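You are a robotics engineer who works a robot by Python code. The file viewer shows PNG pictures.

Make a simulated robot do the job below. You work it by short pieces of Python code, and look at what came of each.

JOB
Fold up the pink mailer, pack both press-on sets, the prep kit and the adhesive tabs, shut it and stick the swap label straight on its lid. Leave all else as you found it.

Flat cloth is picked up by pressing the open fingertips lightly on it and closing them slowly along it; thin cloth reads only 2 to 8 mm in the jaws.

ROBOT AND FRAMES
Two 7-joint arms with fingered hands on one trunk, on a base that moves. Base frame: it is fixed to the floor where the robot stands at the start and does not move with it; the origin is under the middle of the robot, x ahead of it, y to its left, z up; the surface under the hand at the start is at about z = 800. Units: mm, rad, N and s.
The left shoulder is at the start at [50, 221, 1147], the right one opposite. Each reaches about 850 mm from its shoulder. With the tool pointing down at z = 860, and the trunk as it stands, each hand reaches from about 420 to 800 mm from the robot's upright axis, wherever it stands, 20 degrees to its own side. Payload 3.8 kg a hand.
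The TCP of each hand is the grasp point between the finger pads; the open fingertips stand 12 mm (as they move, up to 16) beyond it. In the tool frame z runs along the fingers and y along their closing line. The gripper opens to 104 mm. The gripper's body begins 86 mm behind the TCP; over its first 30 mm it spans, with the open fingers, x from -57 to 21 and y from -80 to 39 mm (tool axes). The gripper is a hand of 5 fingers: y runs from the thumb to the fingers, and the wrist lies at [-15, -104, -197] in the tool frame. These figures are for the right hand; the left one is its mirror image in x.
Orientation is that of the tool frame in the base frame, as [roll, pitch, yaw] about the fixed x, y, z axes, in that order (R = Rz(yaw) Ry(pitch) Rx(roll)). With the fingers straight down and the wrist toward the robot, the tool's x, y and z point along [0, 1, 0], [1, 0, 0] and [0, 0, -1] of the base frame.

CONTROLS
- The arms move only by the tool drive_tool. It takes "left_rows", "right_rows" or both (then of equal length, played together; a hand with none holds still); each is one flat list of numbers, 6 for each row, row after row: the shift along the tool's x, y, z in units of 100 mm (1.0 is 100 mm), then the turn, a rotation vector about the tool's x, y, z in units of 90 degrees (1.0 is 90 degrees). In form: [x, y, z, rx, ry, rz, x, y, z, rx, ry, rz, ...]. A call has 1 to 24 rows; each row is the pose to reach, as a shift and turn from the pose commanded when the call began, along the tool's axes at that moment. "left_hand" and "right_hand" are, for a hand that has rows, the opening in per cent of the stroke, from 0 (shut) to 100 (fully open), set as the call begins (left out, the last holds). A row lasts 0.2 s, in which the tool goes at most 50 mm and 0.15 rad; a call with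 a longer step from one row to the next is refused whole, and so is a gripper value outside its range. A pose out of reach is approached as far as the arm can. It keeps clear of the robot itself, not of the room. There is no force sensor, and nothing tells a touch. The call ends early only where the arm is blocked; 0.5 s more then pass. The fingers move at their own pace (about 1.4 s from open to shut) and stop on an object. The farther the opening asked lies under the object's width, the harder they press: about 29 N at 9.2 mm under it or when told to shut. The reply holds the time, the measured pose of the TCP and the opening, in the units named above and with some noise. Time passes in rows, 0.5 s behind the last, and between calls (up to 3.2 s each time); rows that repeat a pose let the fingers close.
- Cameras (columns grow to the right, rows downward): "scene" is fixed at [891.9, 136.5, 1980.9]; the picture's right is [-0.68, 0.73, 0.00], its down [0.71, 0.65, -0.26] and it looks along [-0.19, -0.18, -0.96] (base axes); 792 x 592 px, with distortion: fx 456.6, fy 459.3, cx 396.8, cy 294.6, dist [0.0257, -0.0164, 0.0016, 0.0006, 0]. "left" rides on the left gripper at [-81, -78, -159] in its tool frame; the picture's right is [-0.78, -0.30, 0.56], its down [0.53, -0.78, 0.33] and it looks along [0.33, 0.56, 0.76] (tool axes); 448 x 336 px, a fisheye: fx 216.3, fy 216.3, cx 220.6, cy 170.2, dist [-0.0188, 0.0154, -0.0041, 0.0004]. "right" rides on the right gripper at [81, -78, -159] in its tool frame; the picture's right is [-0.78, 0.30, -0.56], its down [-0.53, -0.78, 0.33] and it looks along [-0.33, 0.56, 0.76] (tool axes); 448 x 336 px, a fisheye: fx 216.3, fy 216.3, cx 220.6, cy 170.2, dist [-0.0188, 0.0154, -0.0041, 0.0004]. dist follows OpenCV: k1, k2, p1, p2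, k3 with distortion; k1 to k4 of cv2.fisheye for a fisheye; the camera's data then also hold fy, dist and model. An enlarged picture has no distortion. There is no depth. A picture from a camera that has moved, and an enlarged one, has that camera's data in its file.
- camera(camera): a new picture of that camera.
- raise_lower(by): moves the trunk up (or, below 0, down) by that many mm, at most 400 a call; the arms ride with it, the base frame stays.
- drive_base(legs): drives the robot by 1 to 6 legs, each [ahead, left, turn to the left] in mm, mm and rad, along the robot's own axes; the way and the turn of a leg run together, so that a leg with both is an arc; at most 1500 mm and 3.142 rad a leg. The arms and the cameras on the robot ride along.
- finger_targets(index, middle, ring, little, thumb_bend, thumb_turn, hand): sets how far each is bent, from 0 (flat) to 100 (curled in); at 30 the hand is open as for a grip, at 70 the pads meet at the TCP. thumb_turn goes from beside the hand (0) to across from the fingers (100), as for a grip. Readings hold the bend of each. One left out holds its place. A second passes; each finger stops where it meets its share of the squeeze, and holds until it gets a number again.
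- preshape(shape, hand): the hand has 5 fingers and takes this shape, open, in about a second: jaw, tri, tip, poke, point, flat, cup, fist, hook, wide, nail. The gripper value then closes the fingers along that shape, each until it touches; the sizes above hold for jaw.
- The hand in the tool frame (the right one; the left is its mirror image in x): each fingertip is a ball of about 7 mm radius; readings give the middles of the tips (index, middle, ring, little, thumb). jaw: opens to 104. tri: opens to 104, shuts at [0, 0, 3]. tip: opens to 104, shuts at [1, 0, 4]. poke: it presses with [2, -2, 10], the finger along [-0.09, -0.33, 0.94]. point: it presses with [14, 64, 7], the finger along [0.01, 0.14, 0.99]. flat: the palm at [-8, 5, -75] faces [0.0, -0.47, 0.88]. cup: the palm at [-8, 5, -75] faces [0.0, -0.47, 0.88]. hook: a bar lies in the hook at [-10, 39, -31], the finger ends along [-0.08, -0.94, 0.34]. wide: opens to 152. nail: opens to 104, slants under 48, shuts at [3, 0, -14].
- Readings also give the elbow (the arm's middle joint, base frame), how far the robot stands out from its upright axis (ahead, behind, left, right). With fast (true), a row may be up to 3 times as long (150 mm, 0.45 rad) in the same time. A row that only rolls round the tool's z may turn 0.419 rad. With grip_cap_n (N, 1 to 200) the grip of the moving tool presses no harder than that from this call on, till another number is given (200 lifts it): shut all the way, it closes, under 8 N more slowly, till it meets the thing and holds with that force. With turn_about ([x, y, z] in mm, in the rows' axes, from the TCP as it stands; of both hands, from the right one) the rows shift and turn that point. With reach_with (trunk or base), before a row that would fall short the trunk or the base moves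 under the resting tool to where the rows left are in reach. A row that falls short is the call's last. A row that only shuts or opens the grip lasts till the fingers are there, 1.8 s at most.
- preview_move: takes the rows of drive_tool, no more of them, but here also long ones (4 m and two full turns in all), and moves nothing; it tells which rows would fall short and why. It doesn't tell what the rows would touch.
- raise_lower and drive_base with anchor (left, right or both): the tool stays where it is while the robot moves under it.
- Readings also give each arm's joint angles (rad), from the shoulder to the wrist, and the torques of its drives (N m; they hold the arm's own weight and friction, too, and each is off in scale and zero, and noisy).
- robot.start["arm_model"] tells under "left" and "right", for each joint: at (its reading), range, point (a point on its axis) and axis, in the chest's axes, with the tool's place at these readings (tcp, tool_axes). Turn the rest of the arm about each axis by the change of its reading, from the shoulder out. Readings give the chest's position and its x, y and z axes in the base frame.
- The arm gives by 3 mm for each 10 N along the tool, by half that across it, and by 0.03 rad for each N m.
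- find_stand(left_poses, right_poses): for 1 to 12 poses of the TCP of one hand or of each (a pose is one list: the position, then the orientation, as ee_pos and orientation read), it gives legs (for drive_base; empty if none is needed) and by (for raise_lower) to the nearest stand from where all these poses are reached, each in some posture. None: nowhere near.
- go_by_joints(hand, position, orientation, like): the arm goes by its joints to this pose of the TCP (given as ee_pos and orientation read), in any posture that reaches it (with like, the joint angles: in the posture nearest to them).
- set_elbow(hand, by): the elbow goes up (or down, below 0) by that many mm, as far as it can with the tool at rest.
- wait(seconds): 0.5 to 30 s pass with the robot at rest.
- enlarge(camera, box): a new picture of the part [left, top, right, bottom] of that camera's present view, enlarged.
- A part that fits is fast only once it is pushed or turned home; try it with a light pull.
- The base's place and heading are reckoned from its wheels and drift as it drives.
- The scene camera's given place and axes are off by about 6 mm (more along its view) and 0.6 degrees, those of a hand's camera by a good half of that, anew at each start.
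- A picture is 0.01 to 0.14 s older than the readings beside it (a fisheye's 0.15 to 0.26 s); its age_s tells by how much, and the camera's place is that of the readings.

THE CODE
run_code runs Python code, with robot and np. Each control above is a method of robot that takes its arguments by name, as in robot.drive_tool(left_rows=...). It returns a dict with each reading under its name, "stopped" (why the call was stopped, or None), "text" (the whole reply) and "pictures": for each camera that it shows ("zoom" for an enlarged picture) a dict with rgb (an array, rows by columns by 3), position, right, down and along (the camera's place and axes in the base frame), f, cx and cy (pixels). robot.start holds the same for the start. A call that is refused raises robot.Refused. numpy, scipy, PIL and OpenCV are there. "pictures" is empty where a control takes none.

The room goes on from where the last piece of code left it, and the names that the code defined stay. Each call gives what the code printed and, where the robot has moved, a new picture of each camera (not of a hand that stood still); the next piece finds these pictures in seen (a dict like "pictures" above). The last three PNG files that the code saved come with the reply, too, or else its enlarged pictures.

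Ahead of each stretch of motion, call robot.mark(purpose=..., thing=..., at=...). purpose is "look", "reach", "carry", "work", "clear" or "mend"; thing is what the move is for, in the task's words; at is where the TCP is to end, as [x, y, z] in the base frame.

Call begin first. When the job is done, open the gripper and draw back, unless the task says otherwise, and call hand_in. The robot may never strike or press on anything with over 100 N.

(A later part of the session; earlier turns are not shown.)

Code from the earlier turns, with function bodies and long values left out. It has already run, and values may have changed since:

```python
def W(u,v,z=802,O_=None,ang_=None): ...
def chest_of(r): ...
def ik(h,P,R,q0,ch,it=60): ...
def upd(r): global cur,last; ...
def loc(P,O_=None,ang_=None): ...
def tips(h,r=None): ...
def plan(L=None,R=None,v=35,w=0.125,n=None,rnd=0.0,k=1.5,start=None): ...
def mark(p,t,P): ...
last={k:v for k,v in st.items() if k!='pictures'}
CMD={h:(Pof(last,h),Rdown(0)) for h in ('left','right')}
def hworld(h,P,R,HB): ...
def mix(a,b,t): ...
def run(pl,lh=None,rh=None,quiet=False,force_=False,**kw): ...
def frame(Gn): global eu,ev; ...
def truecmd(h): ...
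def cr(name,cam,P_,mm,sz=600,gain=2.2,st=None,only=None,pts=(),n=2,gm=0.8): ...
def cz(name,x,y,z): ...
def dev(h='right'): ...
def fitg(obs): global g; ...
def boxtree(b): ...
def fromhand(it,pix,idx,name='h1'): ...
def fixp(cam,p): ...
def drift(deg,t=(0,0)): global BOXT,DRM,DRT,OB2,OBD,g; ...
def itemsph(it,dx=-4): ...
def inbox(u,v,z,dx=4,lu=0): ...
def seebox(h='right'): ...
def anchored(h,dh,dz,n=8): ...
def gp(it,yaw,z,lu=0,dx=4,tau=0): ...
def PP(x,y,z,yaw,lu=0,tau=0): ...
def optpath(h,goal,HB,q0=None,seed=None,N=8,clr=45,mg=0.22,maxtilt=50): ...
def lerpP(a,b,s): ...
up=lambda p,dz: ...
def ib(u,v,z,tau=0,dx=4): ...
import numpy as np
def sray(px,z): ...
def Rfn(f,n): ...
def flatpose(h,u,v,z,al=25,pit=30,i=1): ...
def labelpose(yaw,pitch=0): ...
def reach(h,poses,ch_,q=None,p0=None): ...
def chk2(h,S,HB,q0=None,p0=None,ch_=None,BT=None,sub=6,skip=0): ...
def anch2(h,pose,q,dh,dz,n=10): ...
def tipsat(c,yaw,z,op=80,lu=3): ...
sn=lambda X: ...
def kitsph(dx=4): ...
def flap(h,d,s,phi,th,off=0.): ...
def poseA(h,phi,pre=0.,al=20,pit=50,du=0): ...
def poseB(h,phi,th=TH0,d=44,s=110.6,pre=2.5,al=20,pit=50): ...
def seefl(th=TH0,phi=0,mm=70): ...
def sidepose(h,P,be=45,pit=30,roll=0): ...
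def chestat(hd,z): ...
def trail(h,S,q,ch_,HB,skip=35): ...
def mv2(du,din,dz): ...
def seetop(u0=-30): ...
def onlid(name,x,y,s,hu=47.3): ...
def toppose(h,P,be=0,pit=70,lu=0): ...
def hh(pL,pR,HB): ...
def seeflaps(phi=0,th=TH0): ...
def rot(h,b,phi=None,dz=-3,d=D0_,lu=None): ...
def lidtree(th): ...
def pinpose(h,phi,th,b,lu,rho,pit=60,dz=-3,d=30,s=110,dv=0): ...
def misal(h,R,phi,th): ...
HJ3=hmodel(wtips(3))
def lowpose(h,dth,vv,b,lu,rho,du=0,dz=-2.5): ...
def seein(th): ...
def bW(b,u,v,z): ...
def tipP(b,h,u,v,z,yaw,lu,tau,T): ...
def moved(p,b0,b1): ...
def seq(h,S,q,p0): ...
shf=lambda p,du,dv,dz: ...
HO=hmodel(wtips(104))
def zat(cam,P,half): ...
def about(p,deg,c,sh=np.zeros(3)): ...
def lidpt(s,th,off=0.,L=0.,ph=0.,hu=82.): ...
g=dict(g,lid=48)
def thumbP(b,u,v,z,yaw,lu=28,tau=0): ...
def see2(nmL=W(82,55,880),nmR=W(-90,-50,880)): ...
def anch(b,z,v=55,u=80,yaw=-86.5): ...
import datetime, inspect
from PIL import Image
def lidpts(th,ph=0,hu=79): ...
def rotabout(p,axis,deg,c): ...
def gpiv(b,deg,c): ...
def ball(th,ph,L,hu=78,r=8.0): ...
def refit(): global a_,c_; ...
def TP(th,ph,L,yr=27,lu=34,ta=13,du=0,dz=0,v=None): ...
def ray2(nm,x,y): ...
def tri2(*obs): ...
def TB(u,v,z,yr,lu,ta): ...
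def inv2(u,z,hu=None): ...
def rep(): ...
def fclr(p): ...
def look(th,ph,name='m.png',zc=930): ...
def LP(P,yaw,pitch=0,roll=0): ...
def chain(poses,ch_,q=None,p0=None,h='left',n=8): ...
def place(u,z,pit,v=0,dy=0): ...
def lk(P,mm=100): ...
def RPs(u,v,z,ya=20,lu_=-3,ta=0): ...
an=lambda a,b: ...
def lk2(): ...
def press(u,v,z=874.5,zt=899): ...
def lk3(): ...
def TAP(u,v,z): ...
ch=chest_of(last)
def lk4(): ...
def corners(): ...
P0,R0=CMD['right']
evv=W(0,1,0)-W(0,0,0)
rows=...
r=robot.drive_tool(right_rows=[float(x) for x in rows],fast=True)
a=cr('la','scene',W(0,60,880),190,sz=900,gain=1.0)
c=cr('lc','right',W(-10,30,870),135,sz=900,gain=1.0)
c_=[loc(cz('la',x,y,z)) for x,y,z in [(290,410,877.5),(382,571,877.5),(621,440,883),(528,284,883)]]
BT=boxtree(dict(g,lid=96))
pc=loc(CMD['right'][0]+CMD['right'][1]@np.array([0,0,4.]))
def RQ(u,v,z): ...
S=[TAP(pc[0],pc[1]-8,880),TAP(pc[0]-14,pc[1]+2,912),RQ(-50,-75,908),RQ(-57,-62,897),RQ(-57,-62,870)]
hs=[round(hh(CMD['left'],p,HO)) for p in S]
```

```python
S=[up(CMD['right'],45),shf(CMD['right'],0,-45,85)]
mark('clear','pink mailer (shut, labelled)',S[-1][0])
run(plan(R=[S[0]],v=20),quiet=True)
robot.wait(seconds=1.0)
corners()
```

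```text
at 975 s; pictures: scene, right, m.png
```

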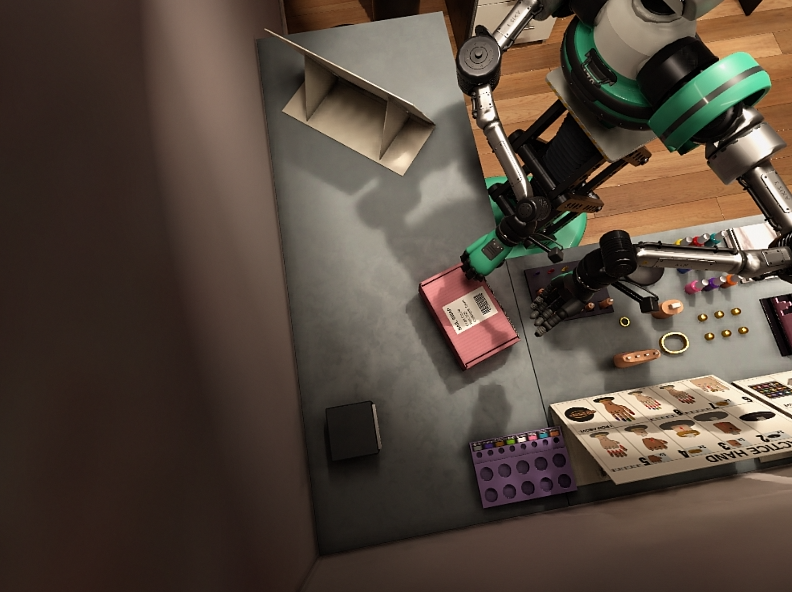

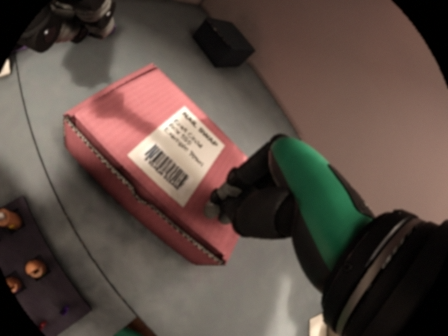

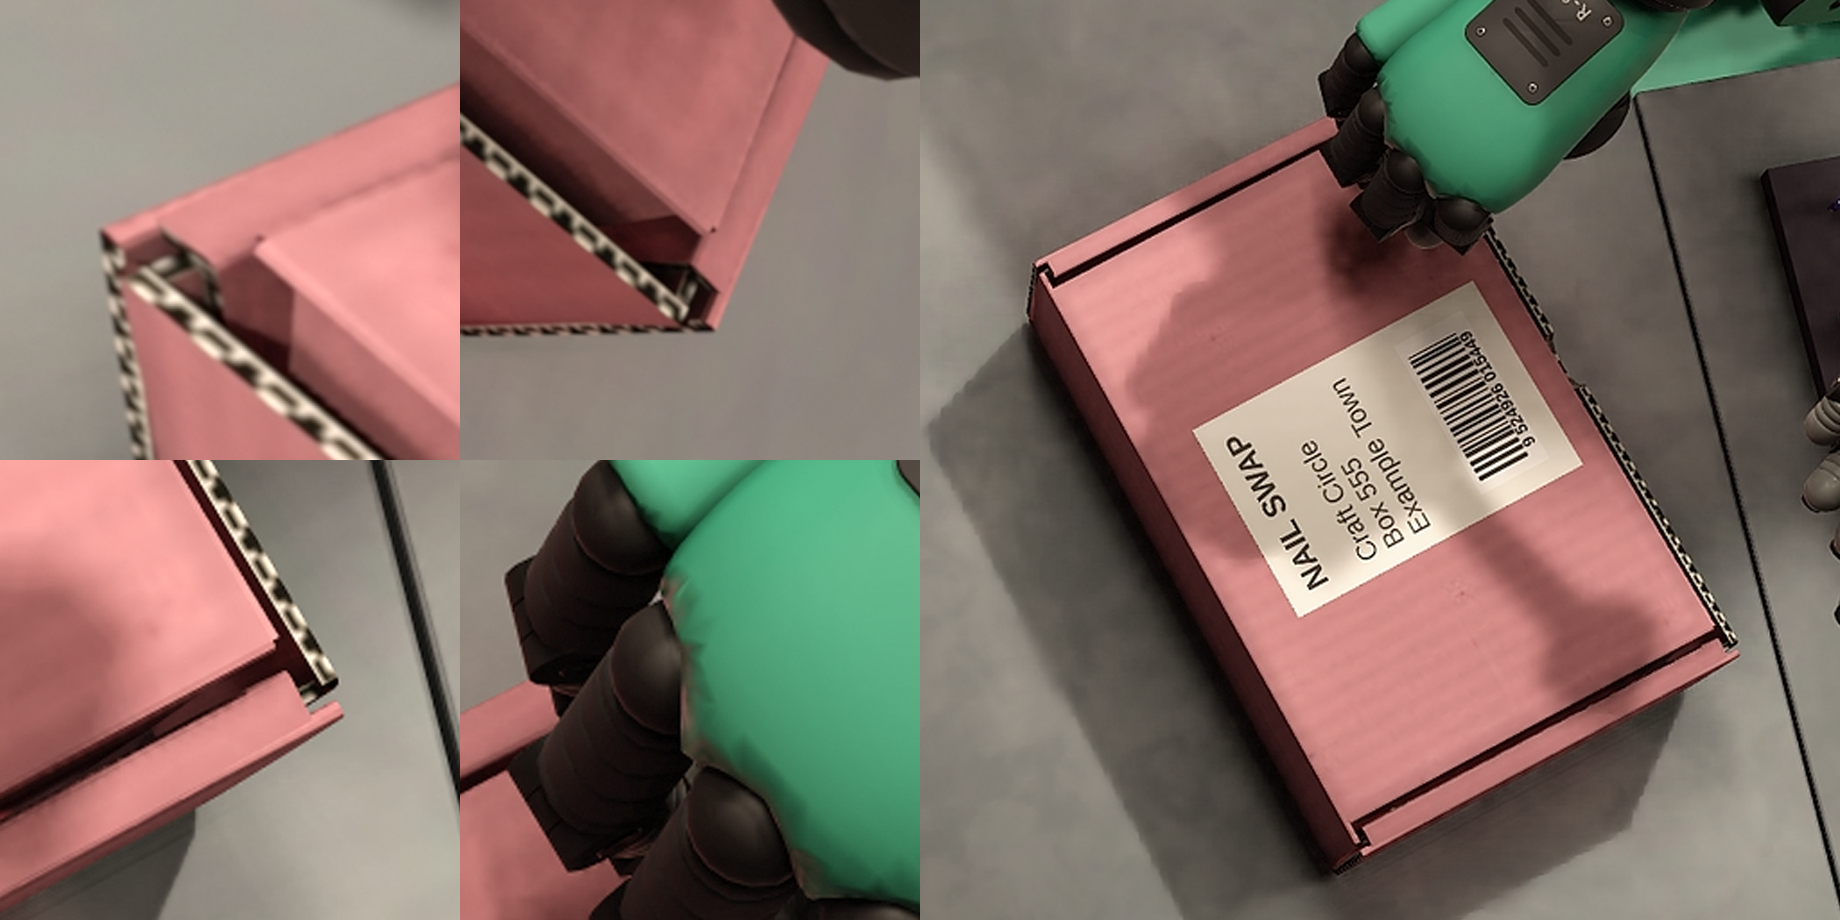

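```python
pR=CMD['right']
fR=(np.array([470,-110,1040.]),pR[1]); fL=(CMD['left'][0]+np.array([0,35,10.]),CMD['left'][1])
S=[(pR[0]+np.array([-8,-50,60.]),pR[1]),fR]
chk2('right',S,HO,BT=BT);chk2('left',[fL],HO,BT=BT)
mark('clear','pink mailer (shut, labelled)',fR[0])
run(plan(L=[mix(CMD['left'],fL,0.5),fL],R=S,v=32),lh=100,rh=100)
robot.wait(seconds=1.0)
now=robot.camera(camera='scene')['pictures']['scene']['rgb'];st_=robot.start['pictures']['scene']['rgb']
Image.fromarray(np.hstack([st_,now])).resize((1900,710),Image.LANCZOS).save('cmp.png')
a=cr('la','scene',W(0,0,880),165,sz=800,gain=1.0);c=cr('lc','right',W(-10,0,860),150,sz=800,gain=1.0)
Image.fromarray(np.hstack([a,c])).save('m.png'); print(last['right_opening'], last['left_opening'])
```

```text
right e0 m0.25 s83/269 b98/41 d325 | e0 m0.45 s88/180 b158/101 d366 [ 1.54  0.42 -1.48  1.89 -2.31  1.46 -1.85] elb [ 194. -393. 1208.]
left e0 m0.34 s263/214 b171/114 d394 [ 0.81  1.72 -0.76  2.16  1.36 -1.18 -2.37] elb [ 184.  479. 1263.]
L loc [ -86.4  152.8 1059.1] dev [-0.5  0.4 -0.4] open 96.2 q [ 0.81  1.72 -0.76  2.16  1.36 -1.18 -2.37] elb [ 184.  480. 1262.]
R loc [ -39.  -235.  1038.2] dev [-0.1 -0.  -1.8] open 94.8 q [ 1.54  0.42 -1.48  1.89 -2.31  1.46 -1.84] elb [ 192. -391. 1212.]
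94.8 96.2
at 981 s; pictures: scene, right, left, cmp.png, m.png
```

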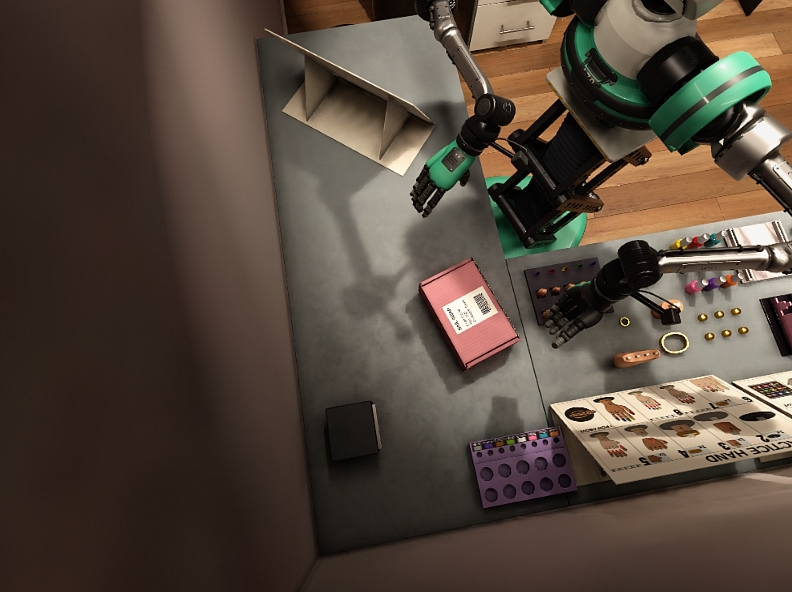

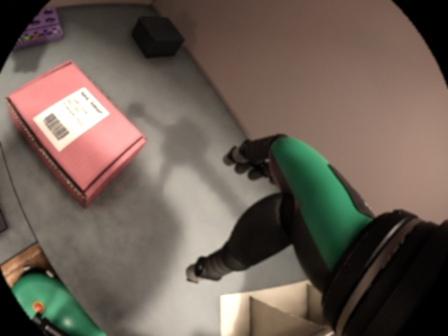

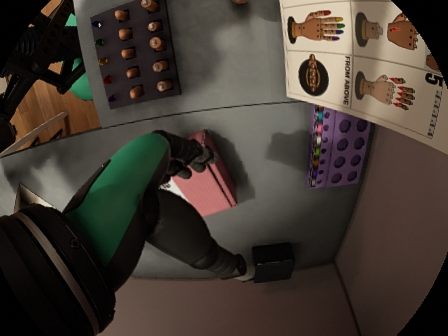

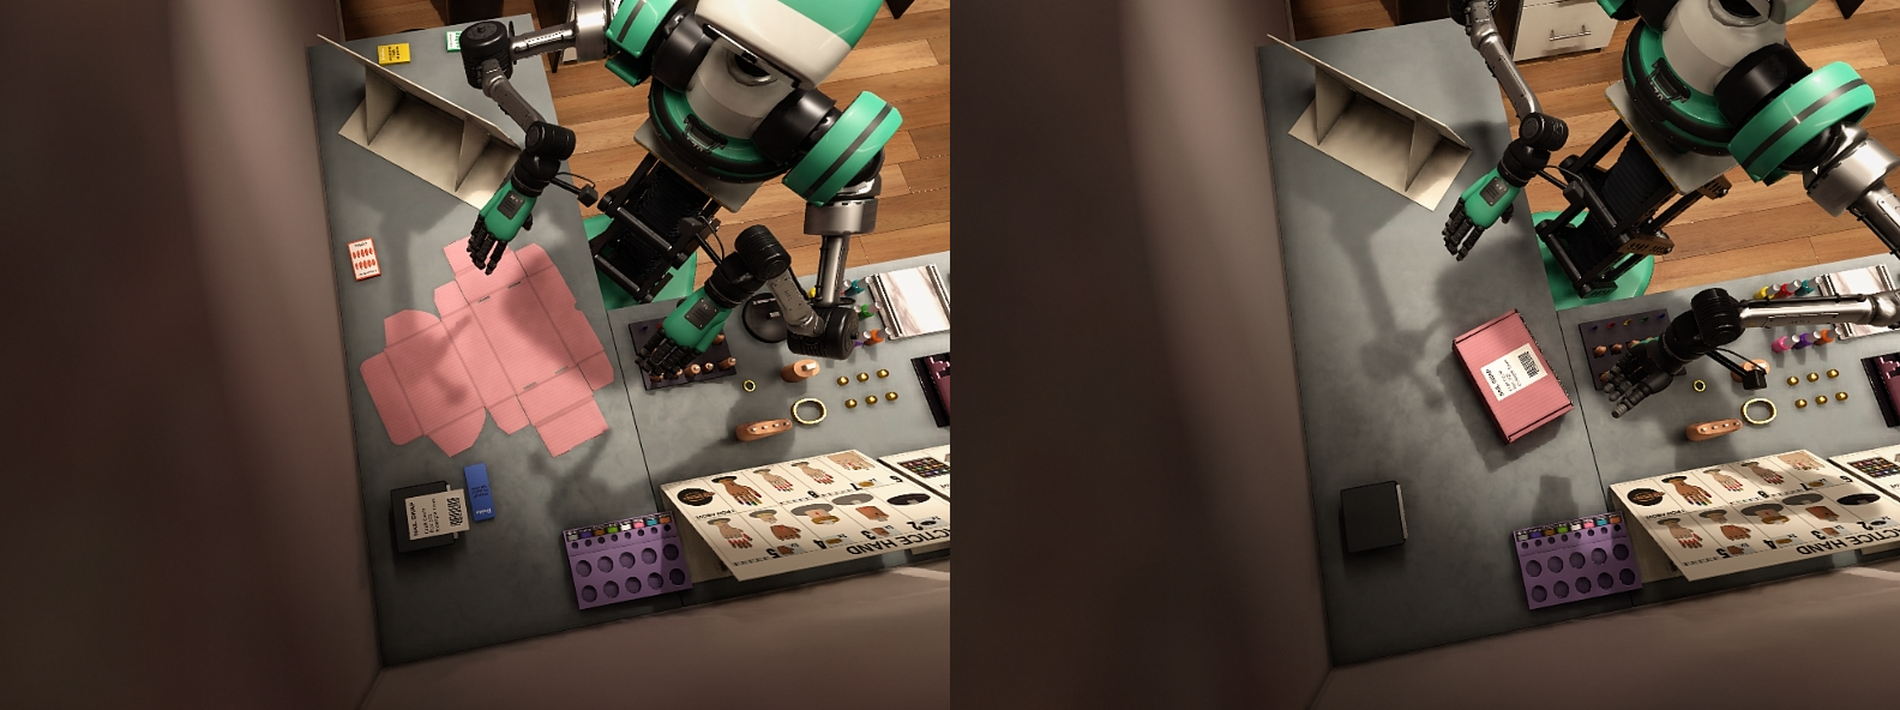

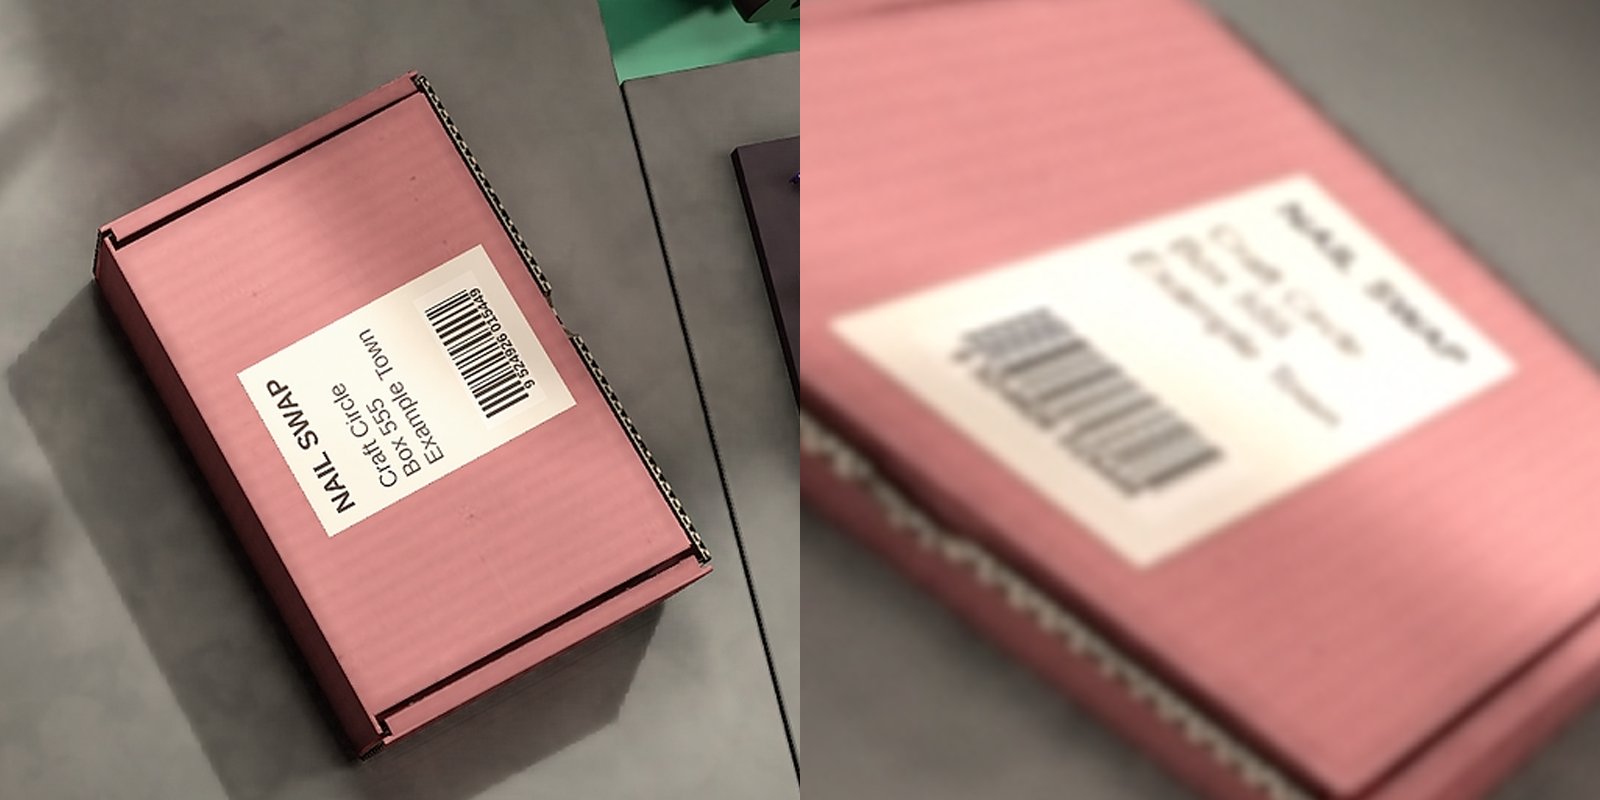

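```python
im=Image.fromarray(robot.start['pictures']['scene']['rgb'])
Image.fromarray(np.hstack([np.array(im.crop(b).resize((600,600),Image.LANCZOS)) for b in [(304,20,354,70),(279,192,329,242),(370,380,430,440)]])).save('m.png')
def LV(u,v,z,yr,lu_): return tipP(g,'left',u,v,z,yr,lu_,0,[0,0,4])
ch3=chestat(-0.313,1131)
p0=up(CMD['left'],-100)
qq0,_=ik('left',p0[0],p0[1],np.array(last['left_joint angles']),ch3)
for yr_,lu_ in [(-85,0),(-65,5),(-45,5),(-110,0)]:
    S=[mix(p0,LV(120,60,960,yr_,lu_),0.5),LV(150,20,930,yr_,lu_),LV(175,0,850,yr_,lu_),LV(45,0,850,yr_,lu_)]
    p=LV(100,0,850,yr_,lu_); Hh=np.array([loc(x) for x in np.array(hworld('left',p[0],p[1],HJ3))[:,:3]]); rr=np.array(HJ3)[:,3]
    m=Hh[:,2]-rr<878; k=np.argmin(np.where(m,Hh[:,0]-rr,1e9)); print(yr_,lu_,'lead',np.round(Hh[k]),round(Hh[k,0]-rr[k]),end=' ')
    chk2('left',S,HJ3,q0=qq0,p0=p0,ch_=ch3,BT=BT)
```

```text
-85 0 lead [ 94. -21. 884.] 85 left e0 m0.12 s204/186 b87/62 d260 | e36 m0.02 s228/246 b114/56 d145 | e61 m0.02 s283/228 b47/67 d120 | e55 m0.00 s245/249 b22/-8 d135 [ 1.59  0.29 -0.13  0.03  0.81 -1.72 -1.81] elb [ 418.  180. 1108.]
-65 5 lead [ 86.  21. 876.] 76 left e0 m0.28 s205/186 b86/62 d257 | e0 m0.27 s217/255 b115/56 d139 | e0 m0.18 s242/236 b77/61 d112 | e0 m0.60 s203/241 b25/-9 d131 [ 0.84  0.79 -0.42  1.47  1.43 -1.39 -0.95] elb [332. 335. 974.]
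-45 5 lead [ 79.  15. 875.] 69 left e0 m0.34 s204/186 b85/62 d254 | e0 m0.39 s211/257 b114/57 d134 | e0 m0.67 s234/241 b76/55 d108 | e0 m0.79 s201/239 b25/-9 d123 [ 0.74  0.88 -0.41  1.65  1.29 -1.19 -0.53] elb [312. 361. 974.]
-110 0 lead [ 85. -16. 884.] 77 left e0 m0.03 s205/186 b87/62 d265 | e81 m0.00 s234/231 b114/55 d156 | e109 m0.06 s274/201 b45/63 d121 | e85 m0.00 s243/222 b21/-8 d133 [ 1.6   0.25 -0.49  0.03  1.06 -1.88 -2.14] elb [ 416.  159. 1108.]
at 981 s; pictures: m.png
```

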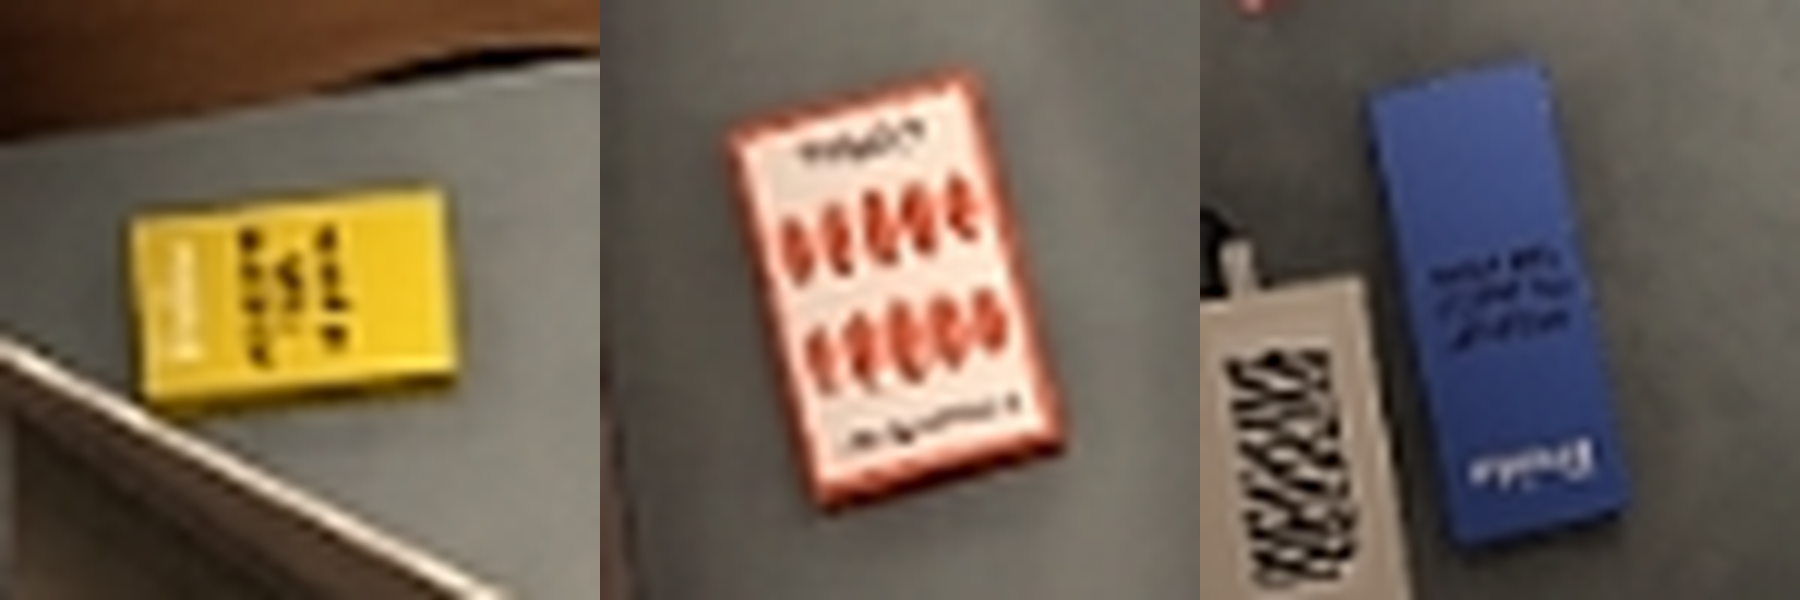

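```python
yr_,lu_=-42,6
p0=CMD['left']
S=[(W(40,110,1020),mix(p0,LV(120,60,960,yr_,lu_),0.5)[1]),LV(165,10,935,yr_,lu_),LV(195,-14,855,yr_,lu_)]
E=LV(65,-14,855,yr_,lu_)
chk2('left',S+[E],HJ3,BT=BT)
o=chain(S+[E],ch);print([x[:3] for x in o])
if max(x[0] for x in o)<1.5:
    mark('mend','pink mailer: tap from behind to settle the contents',S[-1][0])
    run(plan(L=S,v=36,w=0.14),lh=0,grip_cap_n=60)
    print(np.round([loc(t) for t in tips('left')]))
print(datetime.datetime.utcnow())
```

```text
left e0 m0.45 s264/228 b176/127 d261 | e0 m0.55 s259/255 b132/84 d132 | e60 m0.12 s243/219 b67/74 d99 | e14 m0.21 s248/240 b30/-7 d117 [ 0.9   0.86 -1.    1.31  1.46 -0.77 -0.61] elb [ 317.  345. 1103.]
[(0.0, 0.43, 0.52), (0.0, 0.54, 0.6), (0.1, 0.28, 0.39), (0.1, 0.39, 1.21)]
Traceback (most recent call last):
  File "code765", line 9, in <module>
    run(plan(L=S,v=36,w=0.14),lh=0,grip_cap_n=60)
    ~~~^^^^^^^^^^^^^^^^^^^^^^^^^^^^^^^^^^^^^^^^^^
  File "code106", line 10, in run
    if e*300>3: raise RuntimeError('IK fails for %s by %.0f at %s'%(h,e*300,loc(P).round()))
                ^^^^^^^^^^^^^^^^^^^^^^^^^^^^^^^^^^^^^^^^^^^^^^^^^^^^^^^^^^^^^^^^^^^^^^^^^^^^
RuntimeError: IK fails for left by 12 at [180.  -2. 898.]
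at 981 s; pictures: none, as the robot has not moved
```

```python
czn=last['chest position'][2] if 'chest position' in last else 1231
ch3=chestat(-0.313,1161)
p0=up(CMD['left'],-70);qq0,_=ik('left',p0[0],p0[1],np.array(last['left_joint angles']),ch3)
pr=up(CMD['right'],-70);qr0,_=ik('right',pr[0],pr[1],np.array(last['right_joint angles']),ch3)
chk2('right',[pr],HO,q0=qr0,p0=pr,ch_=ch3,BT=BT)
for yr_,lu_,u0 in [(-42,6,190),(-30,8,195),(-35,10,190)]:
    S=[(W(40,110,975),mix(p0,LV(120,60,960,yr_,lu_),0.5)[1]),LV(160,10,930,yr_,lu_),LV(u0,-10,857,yr_,lu_),LV(68,-10,857,yr_,lu_)]
    p=LV(100,-10,857,yr_,lu_); Hh=np.array([loc(x) for x in np.array(hworld('left',p[0],p[1],HJ3))[:,:3]]); rr=np.array(HJ3)[:,3]
    m=Hh[:,2]-rr<878; k=np.argmin(np.where(m,Hh[:,0]-rr,1e9)); print(yr_,lu_,'lead',np.round(Hh[k]),round(Hh[k,0]-rr[k]),end=' ')
    chk2('left',S,HJ3,q0=qq0,p0=p0,ch_=ch3,BT=BT)
```

```text
right e0 m0.48 s54/154 b181/128 d419 [ 1.6   0.43 -1.45  1.97 -2.32  1.52 -1.81] elb [ 213. -402. 1129.]
-42 6 lead [ 78.   4. 882.] 68 left e0 m0.38 s222/198 b112/82 d238 | e0 m0.45 s234/259 b122/66 d133 | e0 m0.64 s229/225 b90/70 d101 | e0 m0.85 s224/244 b32/-5 d119 [ 0.76  0.79 -0.47  1.53  1.21 -1.12 -0.53] elb [315. 338. 994.]
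-30 8 lead [ 75.   0. 880.] 65 left e0 m0.37 s222/198 b112/82 d238 | e0 m0.55 s229/264 b121/67 d133 | e0 m0.85 s230/225 b86/69 d99 | e0 m0.87 s220/245 b32/-6 d115 [ 0.69  0.84 -0.49  1.64  1.05 -1.01 -0.22] elb [303. 354. 995.]
-35 10 lead [ 75.   2. 880.] 65 left e0 m0.38 s222/198 b112/82 d239 | e0 m0.56 s228/264 b121/66 d134 | e0 m0.88 s237/230 b81/64 d103 | e0 m0.88 s220/249 b32/-6 d119 [ 0.69  0.85 -0.49  1.63  1.12 -0.98 -0.35] elb [302. 357. 996.]
at 981 s; pictures: none, as the robot has not moved
```

```python
yr_,lu_=-42,6
mark('mend','pink mailer: tap from behind to settle the contents',LV(190,-10,857,yr_,lu_)[0])
r=robot.raise_lower(by=-70);upd(r);print(r['stopped'])
for h in ('left','right'): CMD[h]=truecmd(h)
ch=chest_of(last)
p0=CMD['left']
S=[(W(40,110,975),mix(p0,LV(120,60,960,yr_,lu_),0.5)[1]),LV(160,10,930,yr_,lu_),LV(190,-10,857,yr_,lu_)]
run(plan(L=S,v=36,w=0.14),lh=0,grip_cap_n=60)
tl=np.round([loc(t) for t in tips('left')]);print(tl)
if last['stopped'] is None and np.abs(dev('left')).max()<5 and last['left_opening']<10:
    P0,R0=CMD['left']; euu=W(1,0,0)-W(0,0,0)
    rows=(list(R0.T@(-euu*124)/100)+[0,0,0])*3
    mark('mend','pink mailer: tap from behind to settle the contents',P0-euu*124)
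    r=robot.drive_tool(left_rows=[float(x) for x in rows],fast=True);upd(r);print(r['stopped'])
    CMD['left']=(P0-euu*124,R0);rep()
a=cr('la','scene',W(-40,0,880),190,sz=900,gain=1.0)
c=cr('lc','left',W(-40,0,870),150,sz=900,gain=1.2)
Image.fromarray(np.hstack([a,c])).save('m.png')
```

```text
None
left 30 res 1.1 dP [  0.3   0.2 -69.4] dR [ 0.1 -0.2 -0.1] meas-cmd [0.5 0.3 1.3]
right 30 res 1.2 dP [  0.3   0.2 -70.2] dR [-0.1  0.   0. ] meas-cmd [-0.9  1.3 -0.2]
L loc [189.   -9.8 861.6] dev [-0.5  0.2  0.6] open 0.2 q [ 1.21  0.34 -0.43  0.61  1.06 -1.12 -0.95] elb [ 386.  200. 1055.]
R loc [ -39.  -235.   969.7] dev [-0.4 -0.3 -0.1] open 94.8 q [ 1.69  0.44 -1.56  1.96 -2.26  1.44 -1.76] elb [ 212. -401. 1158.]
[[188. -18. 856.]
 [197.  -6. 859.]
 [211.   8. 864.]
 [246.  -4. 878.]
 [189. -10. 861.]]
None
L loc [ 65.9  -7.4 864.4] dev [0.3 2.6 3.4] open 0.2 q [ 0.68  0.66 -0.31  1.5   1.09 -1.23 -0.59] elb [308. 314. 976.]
R loc [ -39.  -235.1  969.6] dev [-0.4 -0.4 -0.2] open 94.8 q [ 1.69  0.44 -1.56  1.96 -2.26  1.44 -1.76] elb [ 212. -401. 1158.]
at 991 s; pictures: scene, right, left, m.png
```

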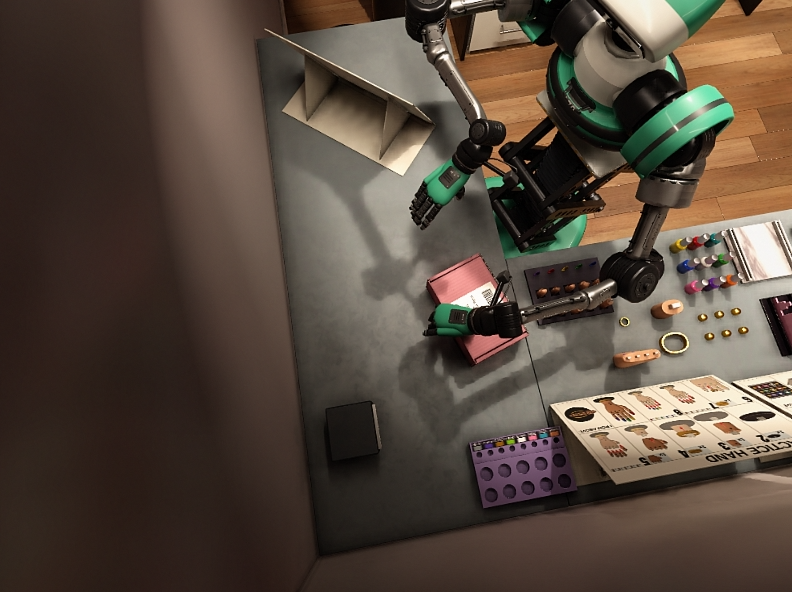

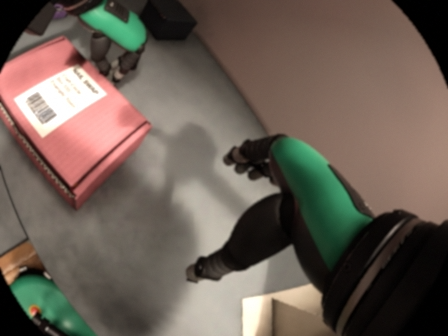

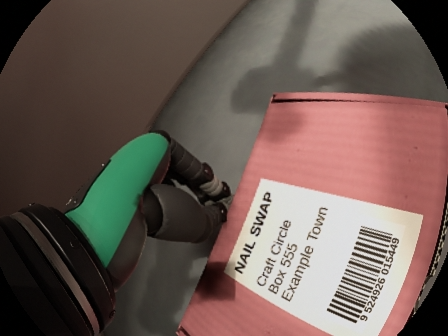

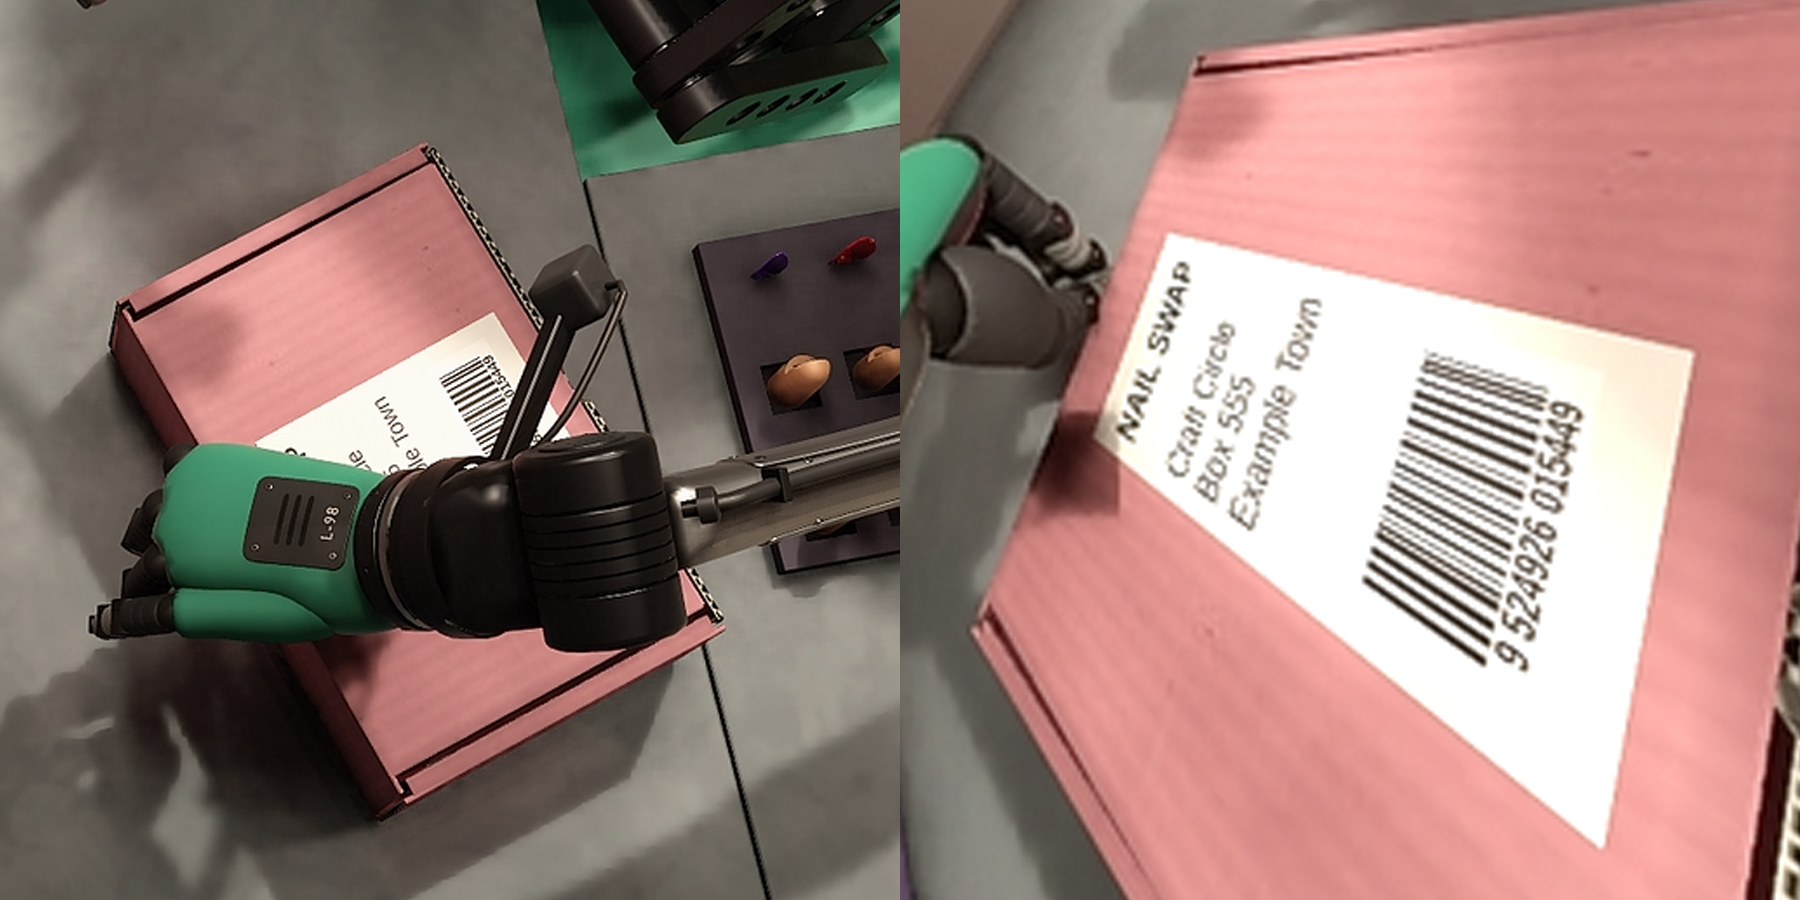

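```python
fitg([((74.5,-121),cz('la',118,301,877)),((-77.3,-121.5),cz('la',427,143,877)),((-77.3,116.5),cz('la',725,626,877))]);frame(g);print(g['x'],g['y'],g['th'])
BT=boxtree(dict(g,lid=96))
pc=loc(CMD['left'][0]+CMD['left'][1]@np.array([0,0,4.]));print(pc)
S=[LV(pc[0]+10,pc[1],885,yr_,lu_),LV(pc[0]-5,pc[1],915,yr_,lu_),LV(-25,15,912,-50,3),LV(-50,20,897,-52,2),LV(-50,20,870,-52,2)]
chk2('left',S,HJ3,BT=BT)
hs=[round(hh(p,CMD['right'],HO)) for p in S];print(hs)
if min(hs)>10:
    mark('work','pink mailer: press the lid home (on the label)',S[-1][0])
    run(plan(L=S[:-1],v=30,w=0.12),quiet=True);run(plan(L=S[-1:],v=7))
    print(np.round([loc(t) for t in tips('left')],1))
    corners()
```

```text
dth 0.73 moved [-24.6  -0.3] res [0.3 0.4 0.2]
564.46039080555 105.29957341485374 -19.463670948204918
[ 90.5  -10.85 857.  ]
left e0 m0.74 s233/257 b38/-6 d195 | e0 m0.67 s231/271 b67/9 d198 | e0 m0.60 s219/252 b87/29 d228 | e0 m0.55 s219/244 b72/14 d308 | e0 m0.55 s222/231 b44/-5 d321 [ 0.19  0.91  0.04  1.94  1.35 -1.33 -0.65] elb [222. 403. 983.]
[147, 129, 154, 170, 180]
L loc [-48.4  17.4 893.8] dev [ 1.7 -2.6 19.8] open 0.2 q [ 0.21  0.92  0.06  1.95  1.38 -1.34 -0.63] elb [223. 404. 989.]
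R loc [ -19.3 -237.4  969.6] dev [-2.3 -3.1 -0.2] open 94.8 q [ 1.69  0.44 -1.56  1.96 -2.26  1.44 -1.76] elb [ 212. -401. 1158.]
[[-52.3  11.9 890.1]
 [-40.4  20.2 890.7]
 [-24.1  31.1 894.8]
 [  7.1  14.4 908.5]
 [-48.   17.4 893.1]]
at 998 s; pictures: scene, right, left, m.png
```

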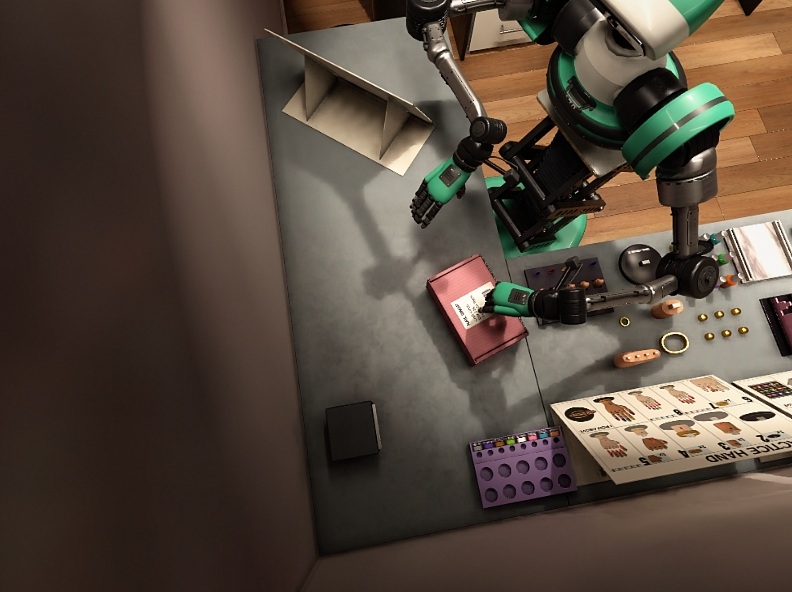

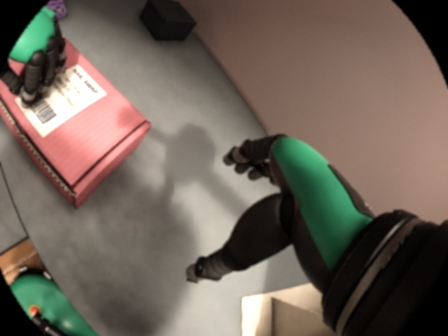

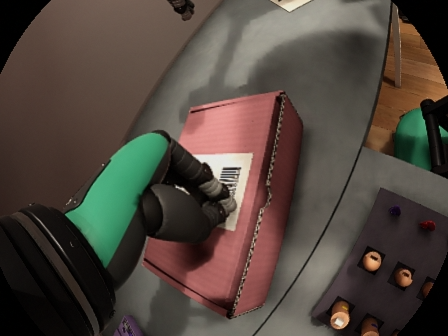

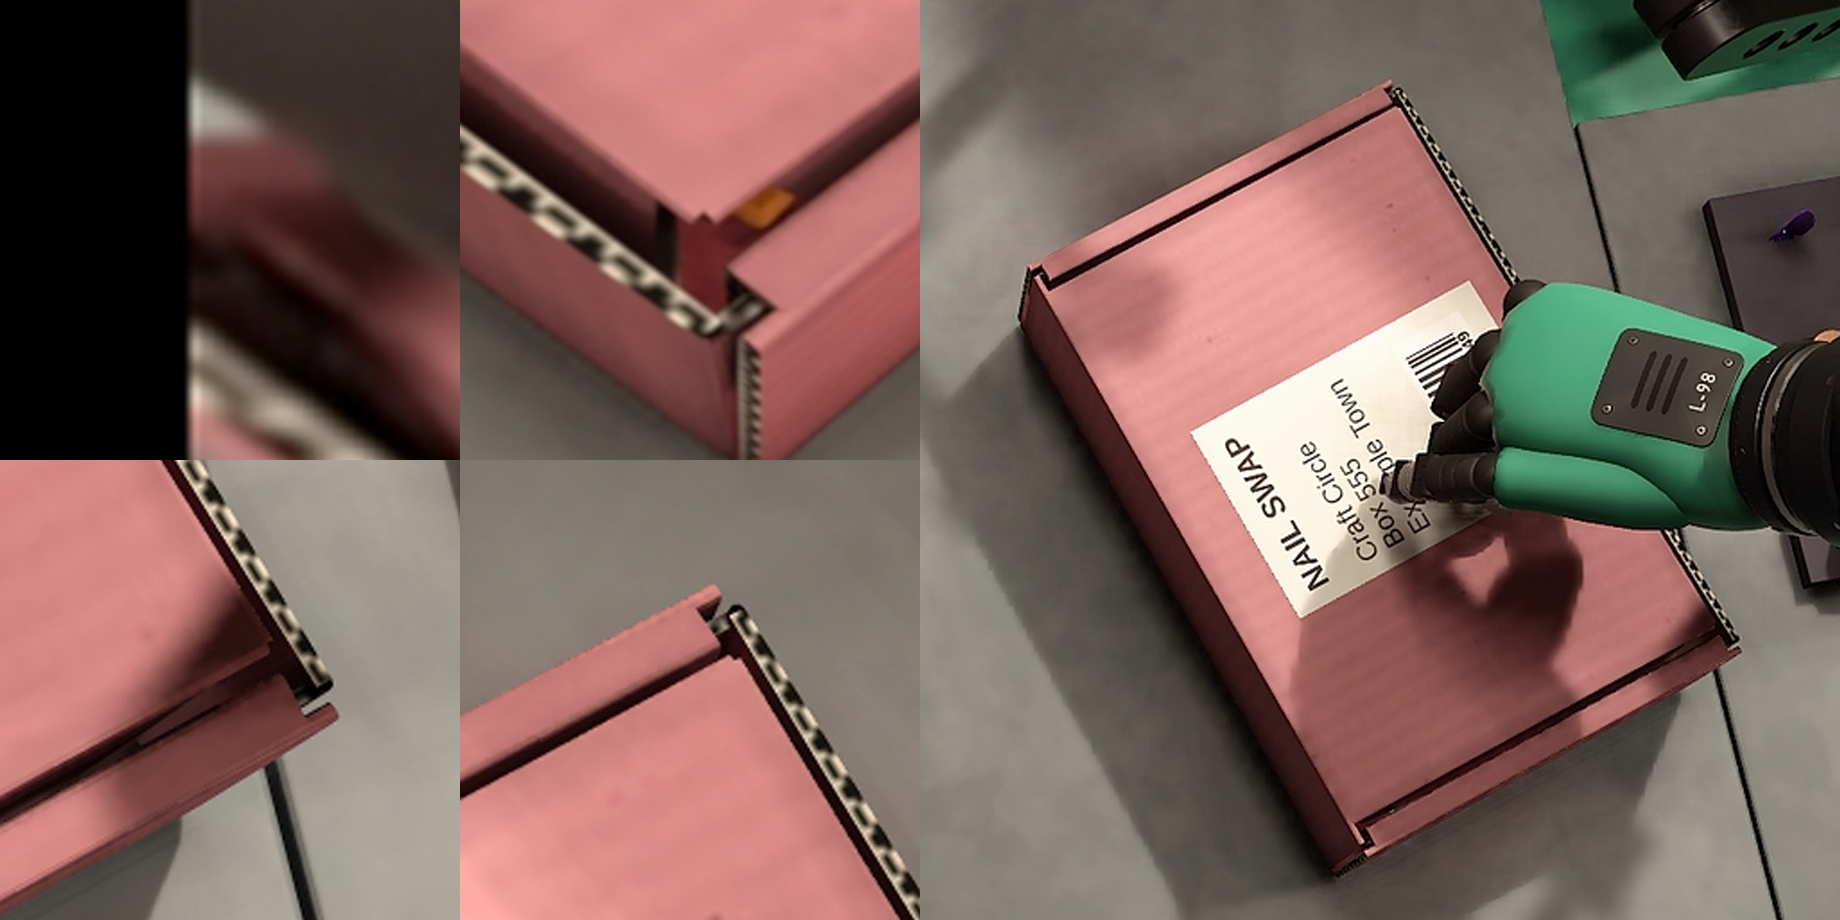

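```python
for x,y in [(738,208),(760,229),(752,200),(775,220),(778,188),(795,205)]:
    print((x,y),np.round(loc(cz('b',x-460,y,814)),1),np.round(loc(cz('b',x-460,y,805)),1))
P_=cz('b',765-460,208,812)
a=cr('z','right',P_,22,sz=900,gain=2.2)
b=cr('z2','left',W(-73,-60,878),60,sz=900,gain=1.8)
Image.fromarray(np.hstack([a,b])).save('m.png')
```

```text
(738, 208) [-51.6 -95.4 814. ] [-49.7 -93.2 805. ]
(760, 229) [-52.1 -99.3 814. ] [-50.1 -97.2 805. ]
(752, 200) [-49.8 -95.6 814. ] [-47.8 -93.4 805. ]
(775, 220) [-50.1 -99.5 814. ] [-48.1 -97.4 805. ]
(778, 188) [-46.7 -96.4 814. ] [-44.6 -94.2 805. ]
(795, 205) [-47.1 -99.5 814. ] [-45.  -97.4 805. ]
at 1001 s; pictures: m.png
```

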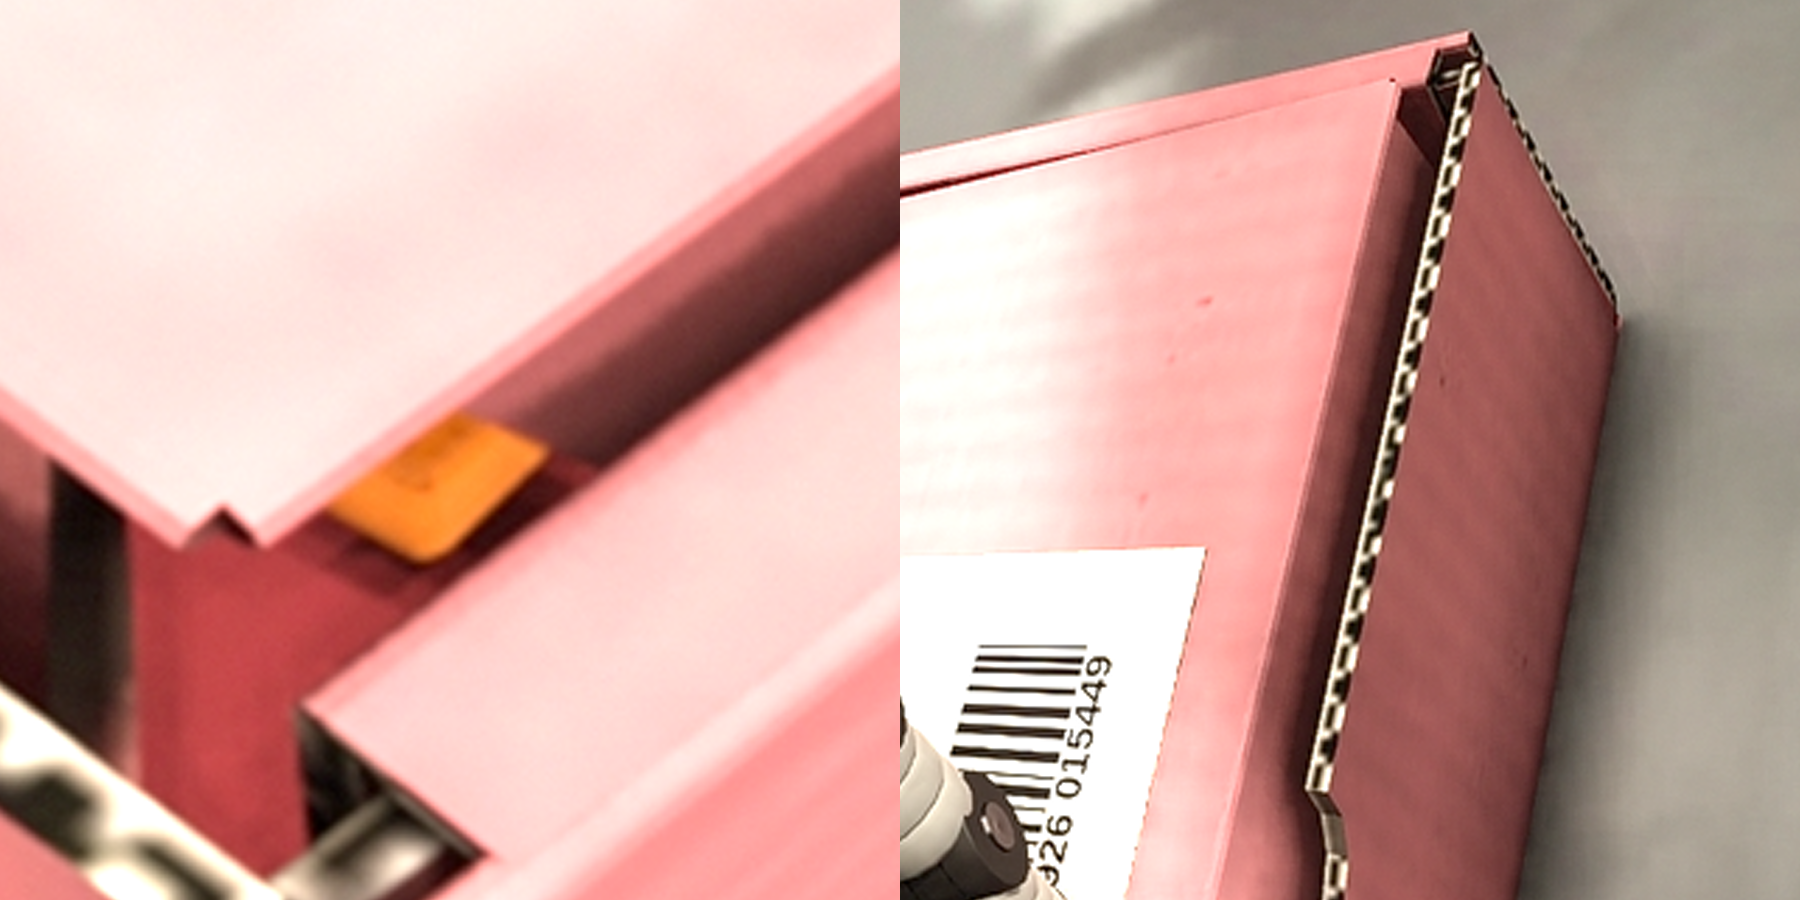

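```python
yr_,lu_=-15,3
S=[up(CMD['left'],45),LV(-20,140,918,-30,3),LV(0,190,900,yr_,lu_),LV(0,206,853,yr_,lu_)]
E=LV(0,96,853,yr_,lu_)
chk2('left',S+[E],HJ3,BT=BT)
OK=True
pts_=np.array(hworld('left',S[-1][0],S[-1][1],HJ3))[:,:3];print('hand max y',pts_[:,1].max(),'x',pts_[:,0].max())
wr=S[-1][0]+S[-1][1]@np.array([15,-104,-197.]);print('wrist',wr)
mark('mend','pink mailer: gentle tap from the left to centre the contents',S[-1][0])
run(plan(L=S,v=36,w=0.13))
if last['stopped'] is None and np.abs(dev('left')).max()<5:
    P0,R0=CMD['left']; evv=W(0,1,0)-W(0,0,0)
    rows=[]
    for d in (55,110,110): rows+=list(R0.T@(-evv*d)/100)+[0,0,0]
    mark('mend','pink mailer: gentle tap from the left to centre the contents',P0-evv*110)
    r=robot.drive_tool(left_rows=[float(x) for x in rows],fast=True);upd(r);print(r['stopped'])
    CMD['left']=(P0-evv*110,R0)
a=cr('la','scene',W(0,-30,880),190,sz=900,gain=1.0)
c=cr('lc','right',W(-30,-120,870),110,sz=900,gain=1.6)
Image.fromarray(np.hstack([a,c])).save('m.png')
```

```text
left e0 m0.56 s224/234 b52/-5 d322 | e0 m0.58 s168/171 b90/32 d297 | e0 m0.70 s128/120 b95/36 d285 | e0 m0.79 s94/93 b79/59 d282 | e0 m0.67 s110/108 b27/-7 d265 [ 0.17  0.86  0.08  1.84  0.98 -1.16 -0.14] elb [214. 397. 976.]
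hand max y 394.8226368809159 x 675.256552373111
wrist [ 546.05  374.21 1048.67]
L loc [ -0.5 204.7 856.5] dev [-0.3 -1.3 -0.5] open 0.2 q [ 0.19  0.93  0.2   1.57  1.19 -1.16 -0.45] elb [225. 410. 993.]
R loc [ -16.4 -235.2  970.1] dev [ 0.6 -1.   0.3] open 94.8 q [ 1.69  0.44 -1.56  1.96 -2.26  1.45 -1.76] elb [ 212. -401. 1158.]
None
at 1005 s; pictures: scene, right, left, m.png
```

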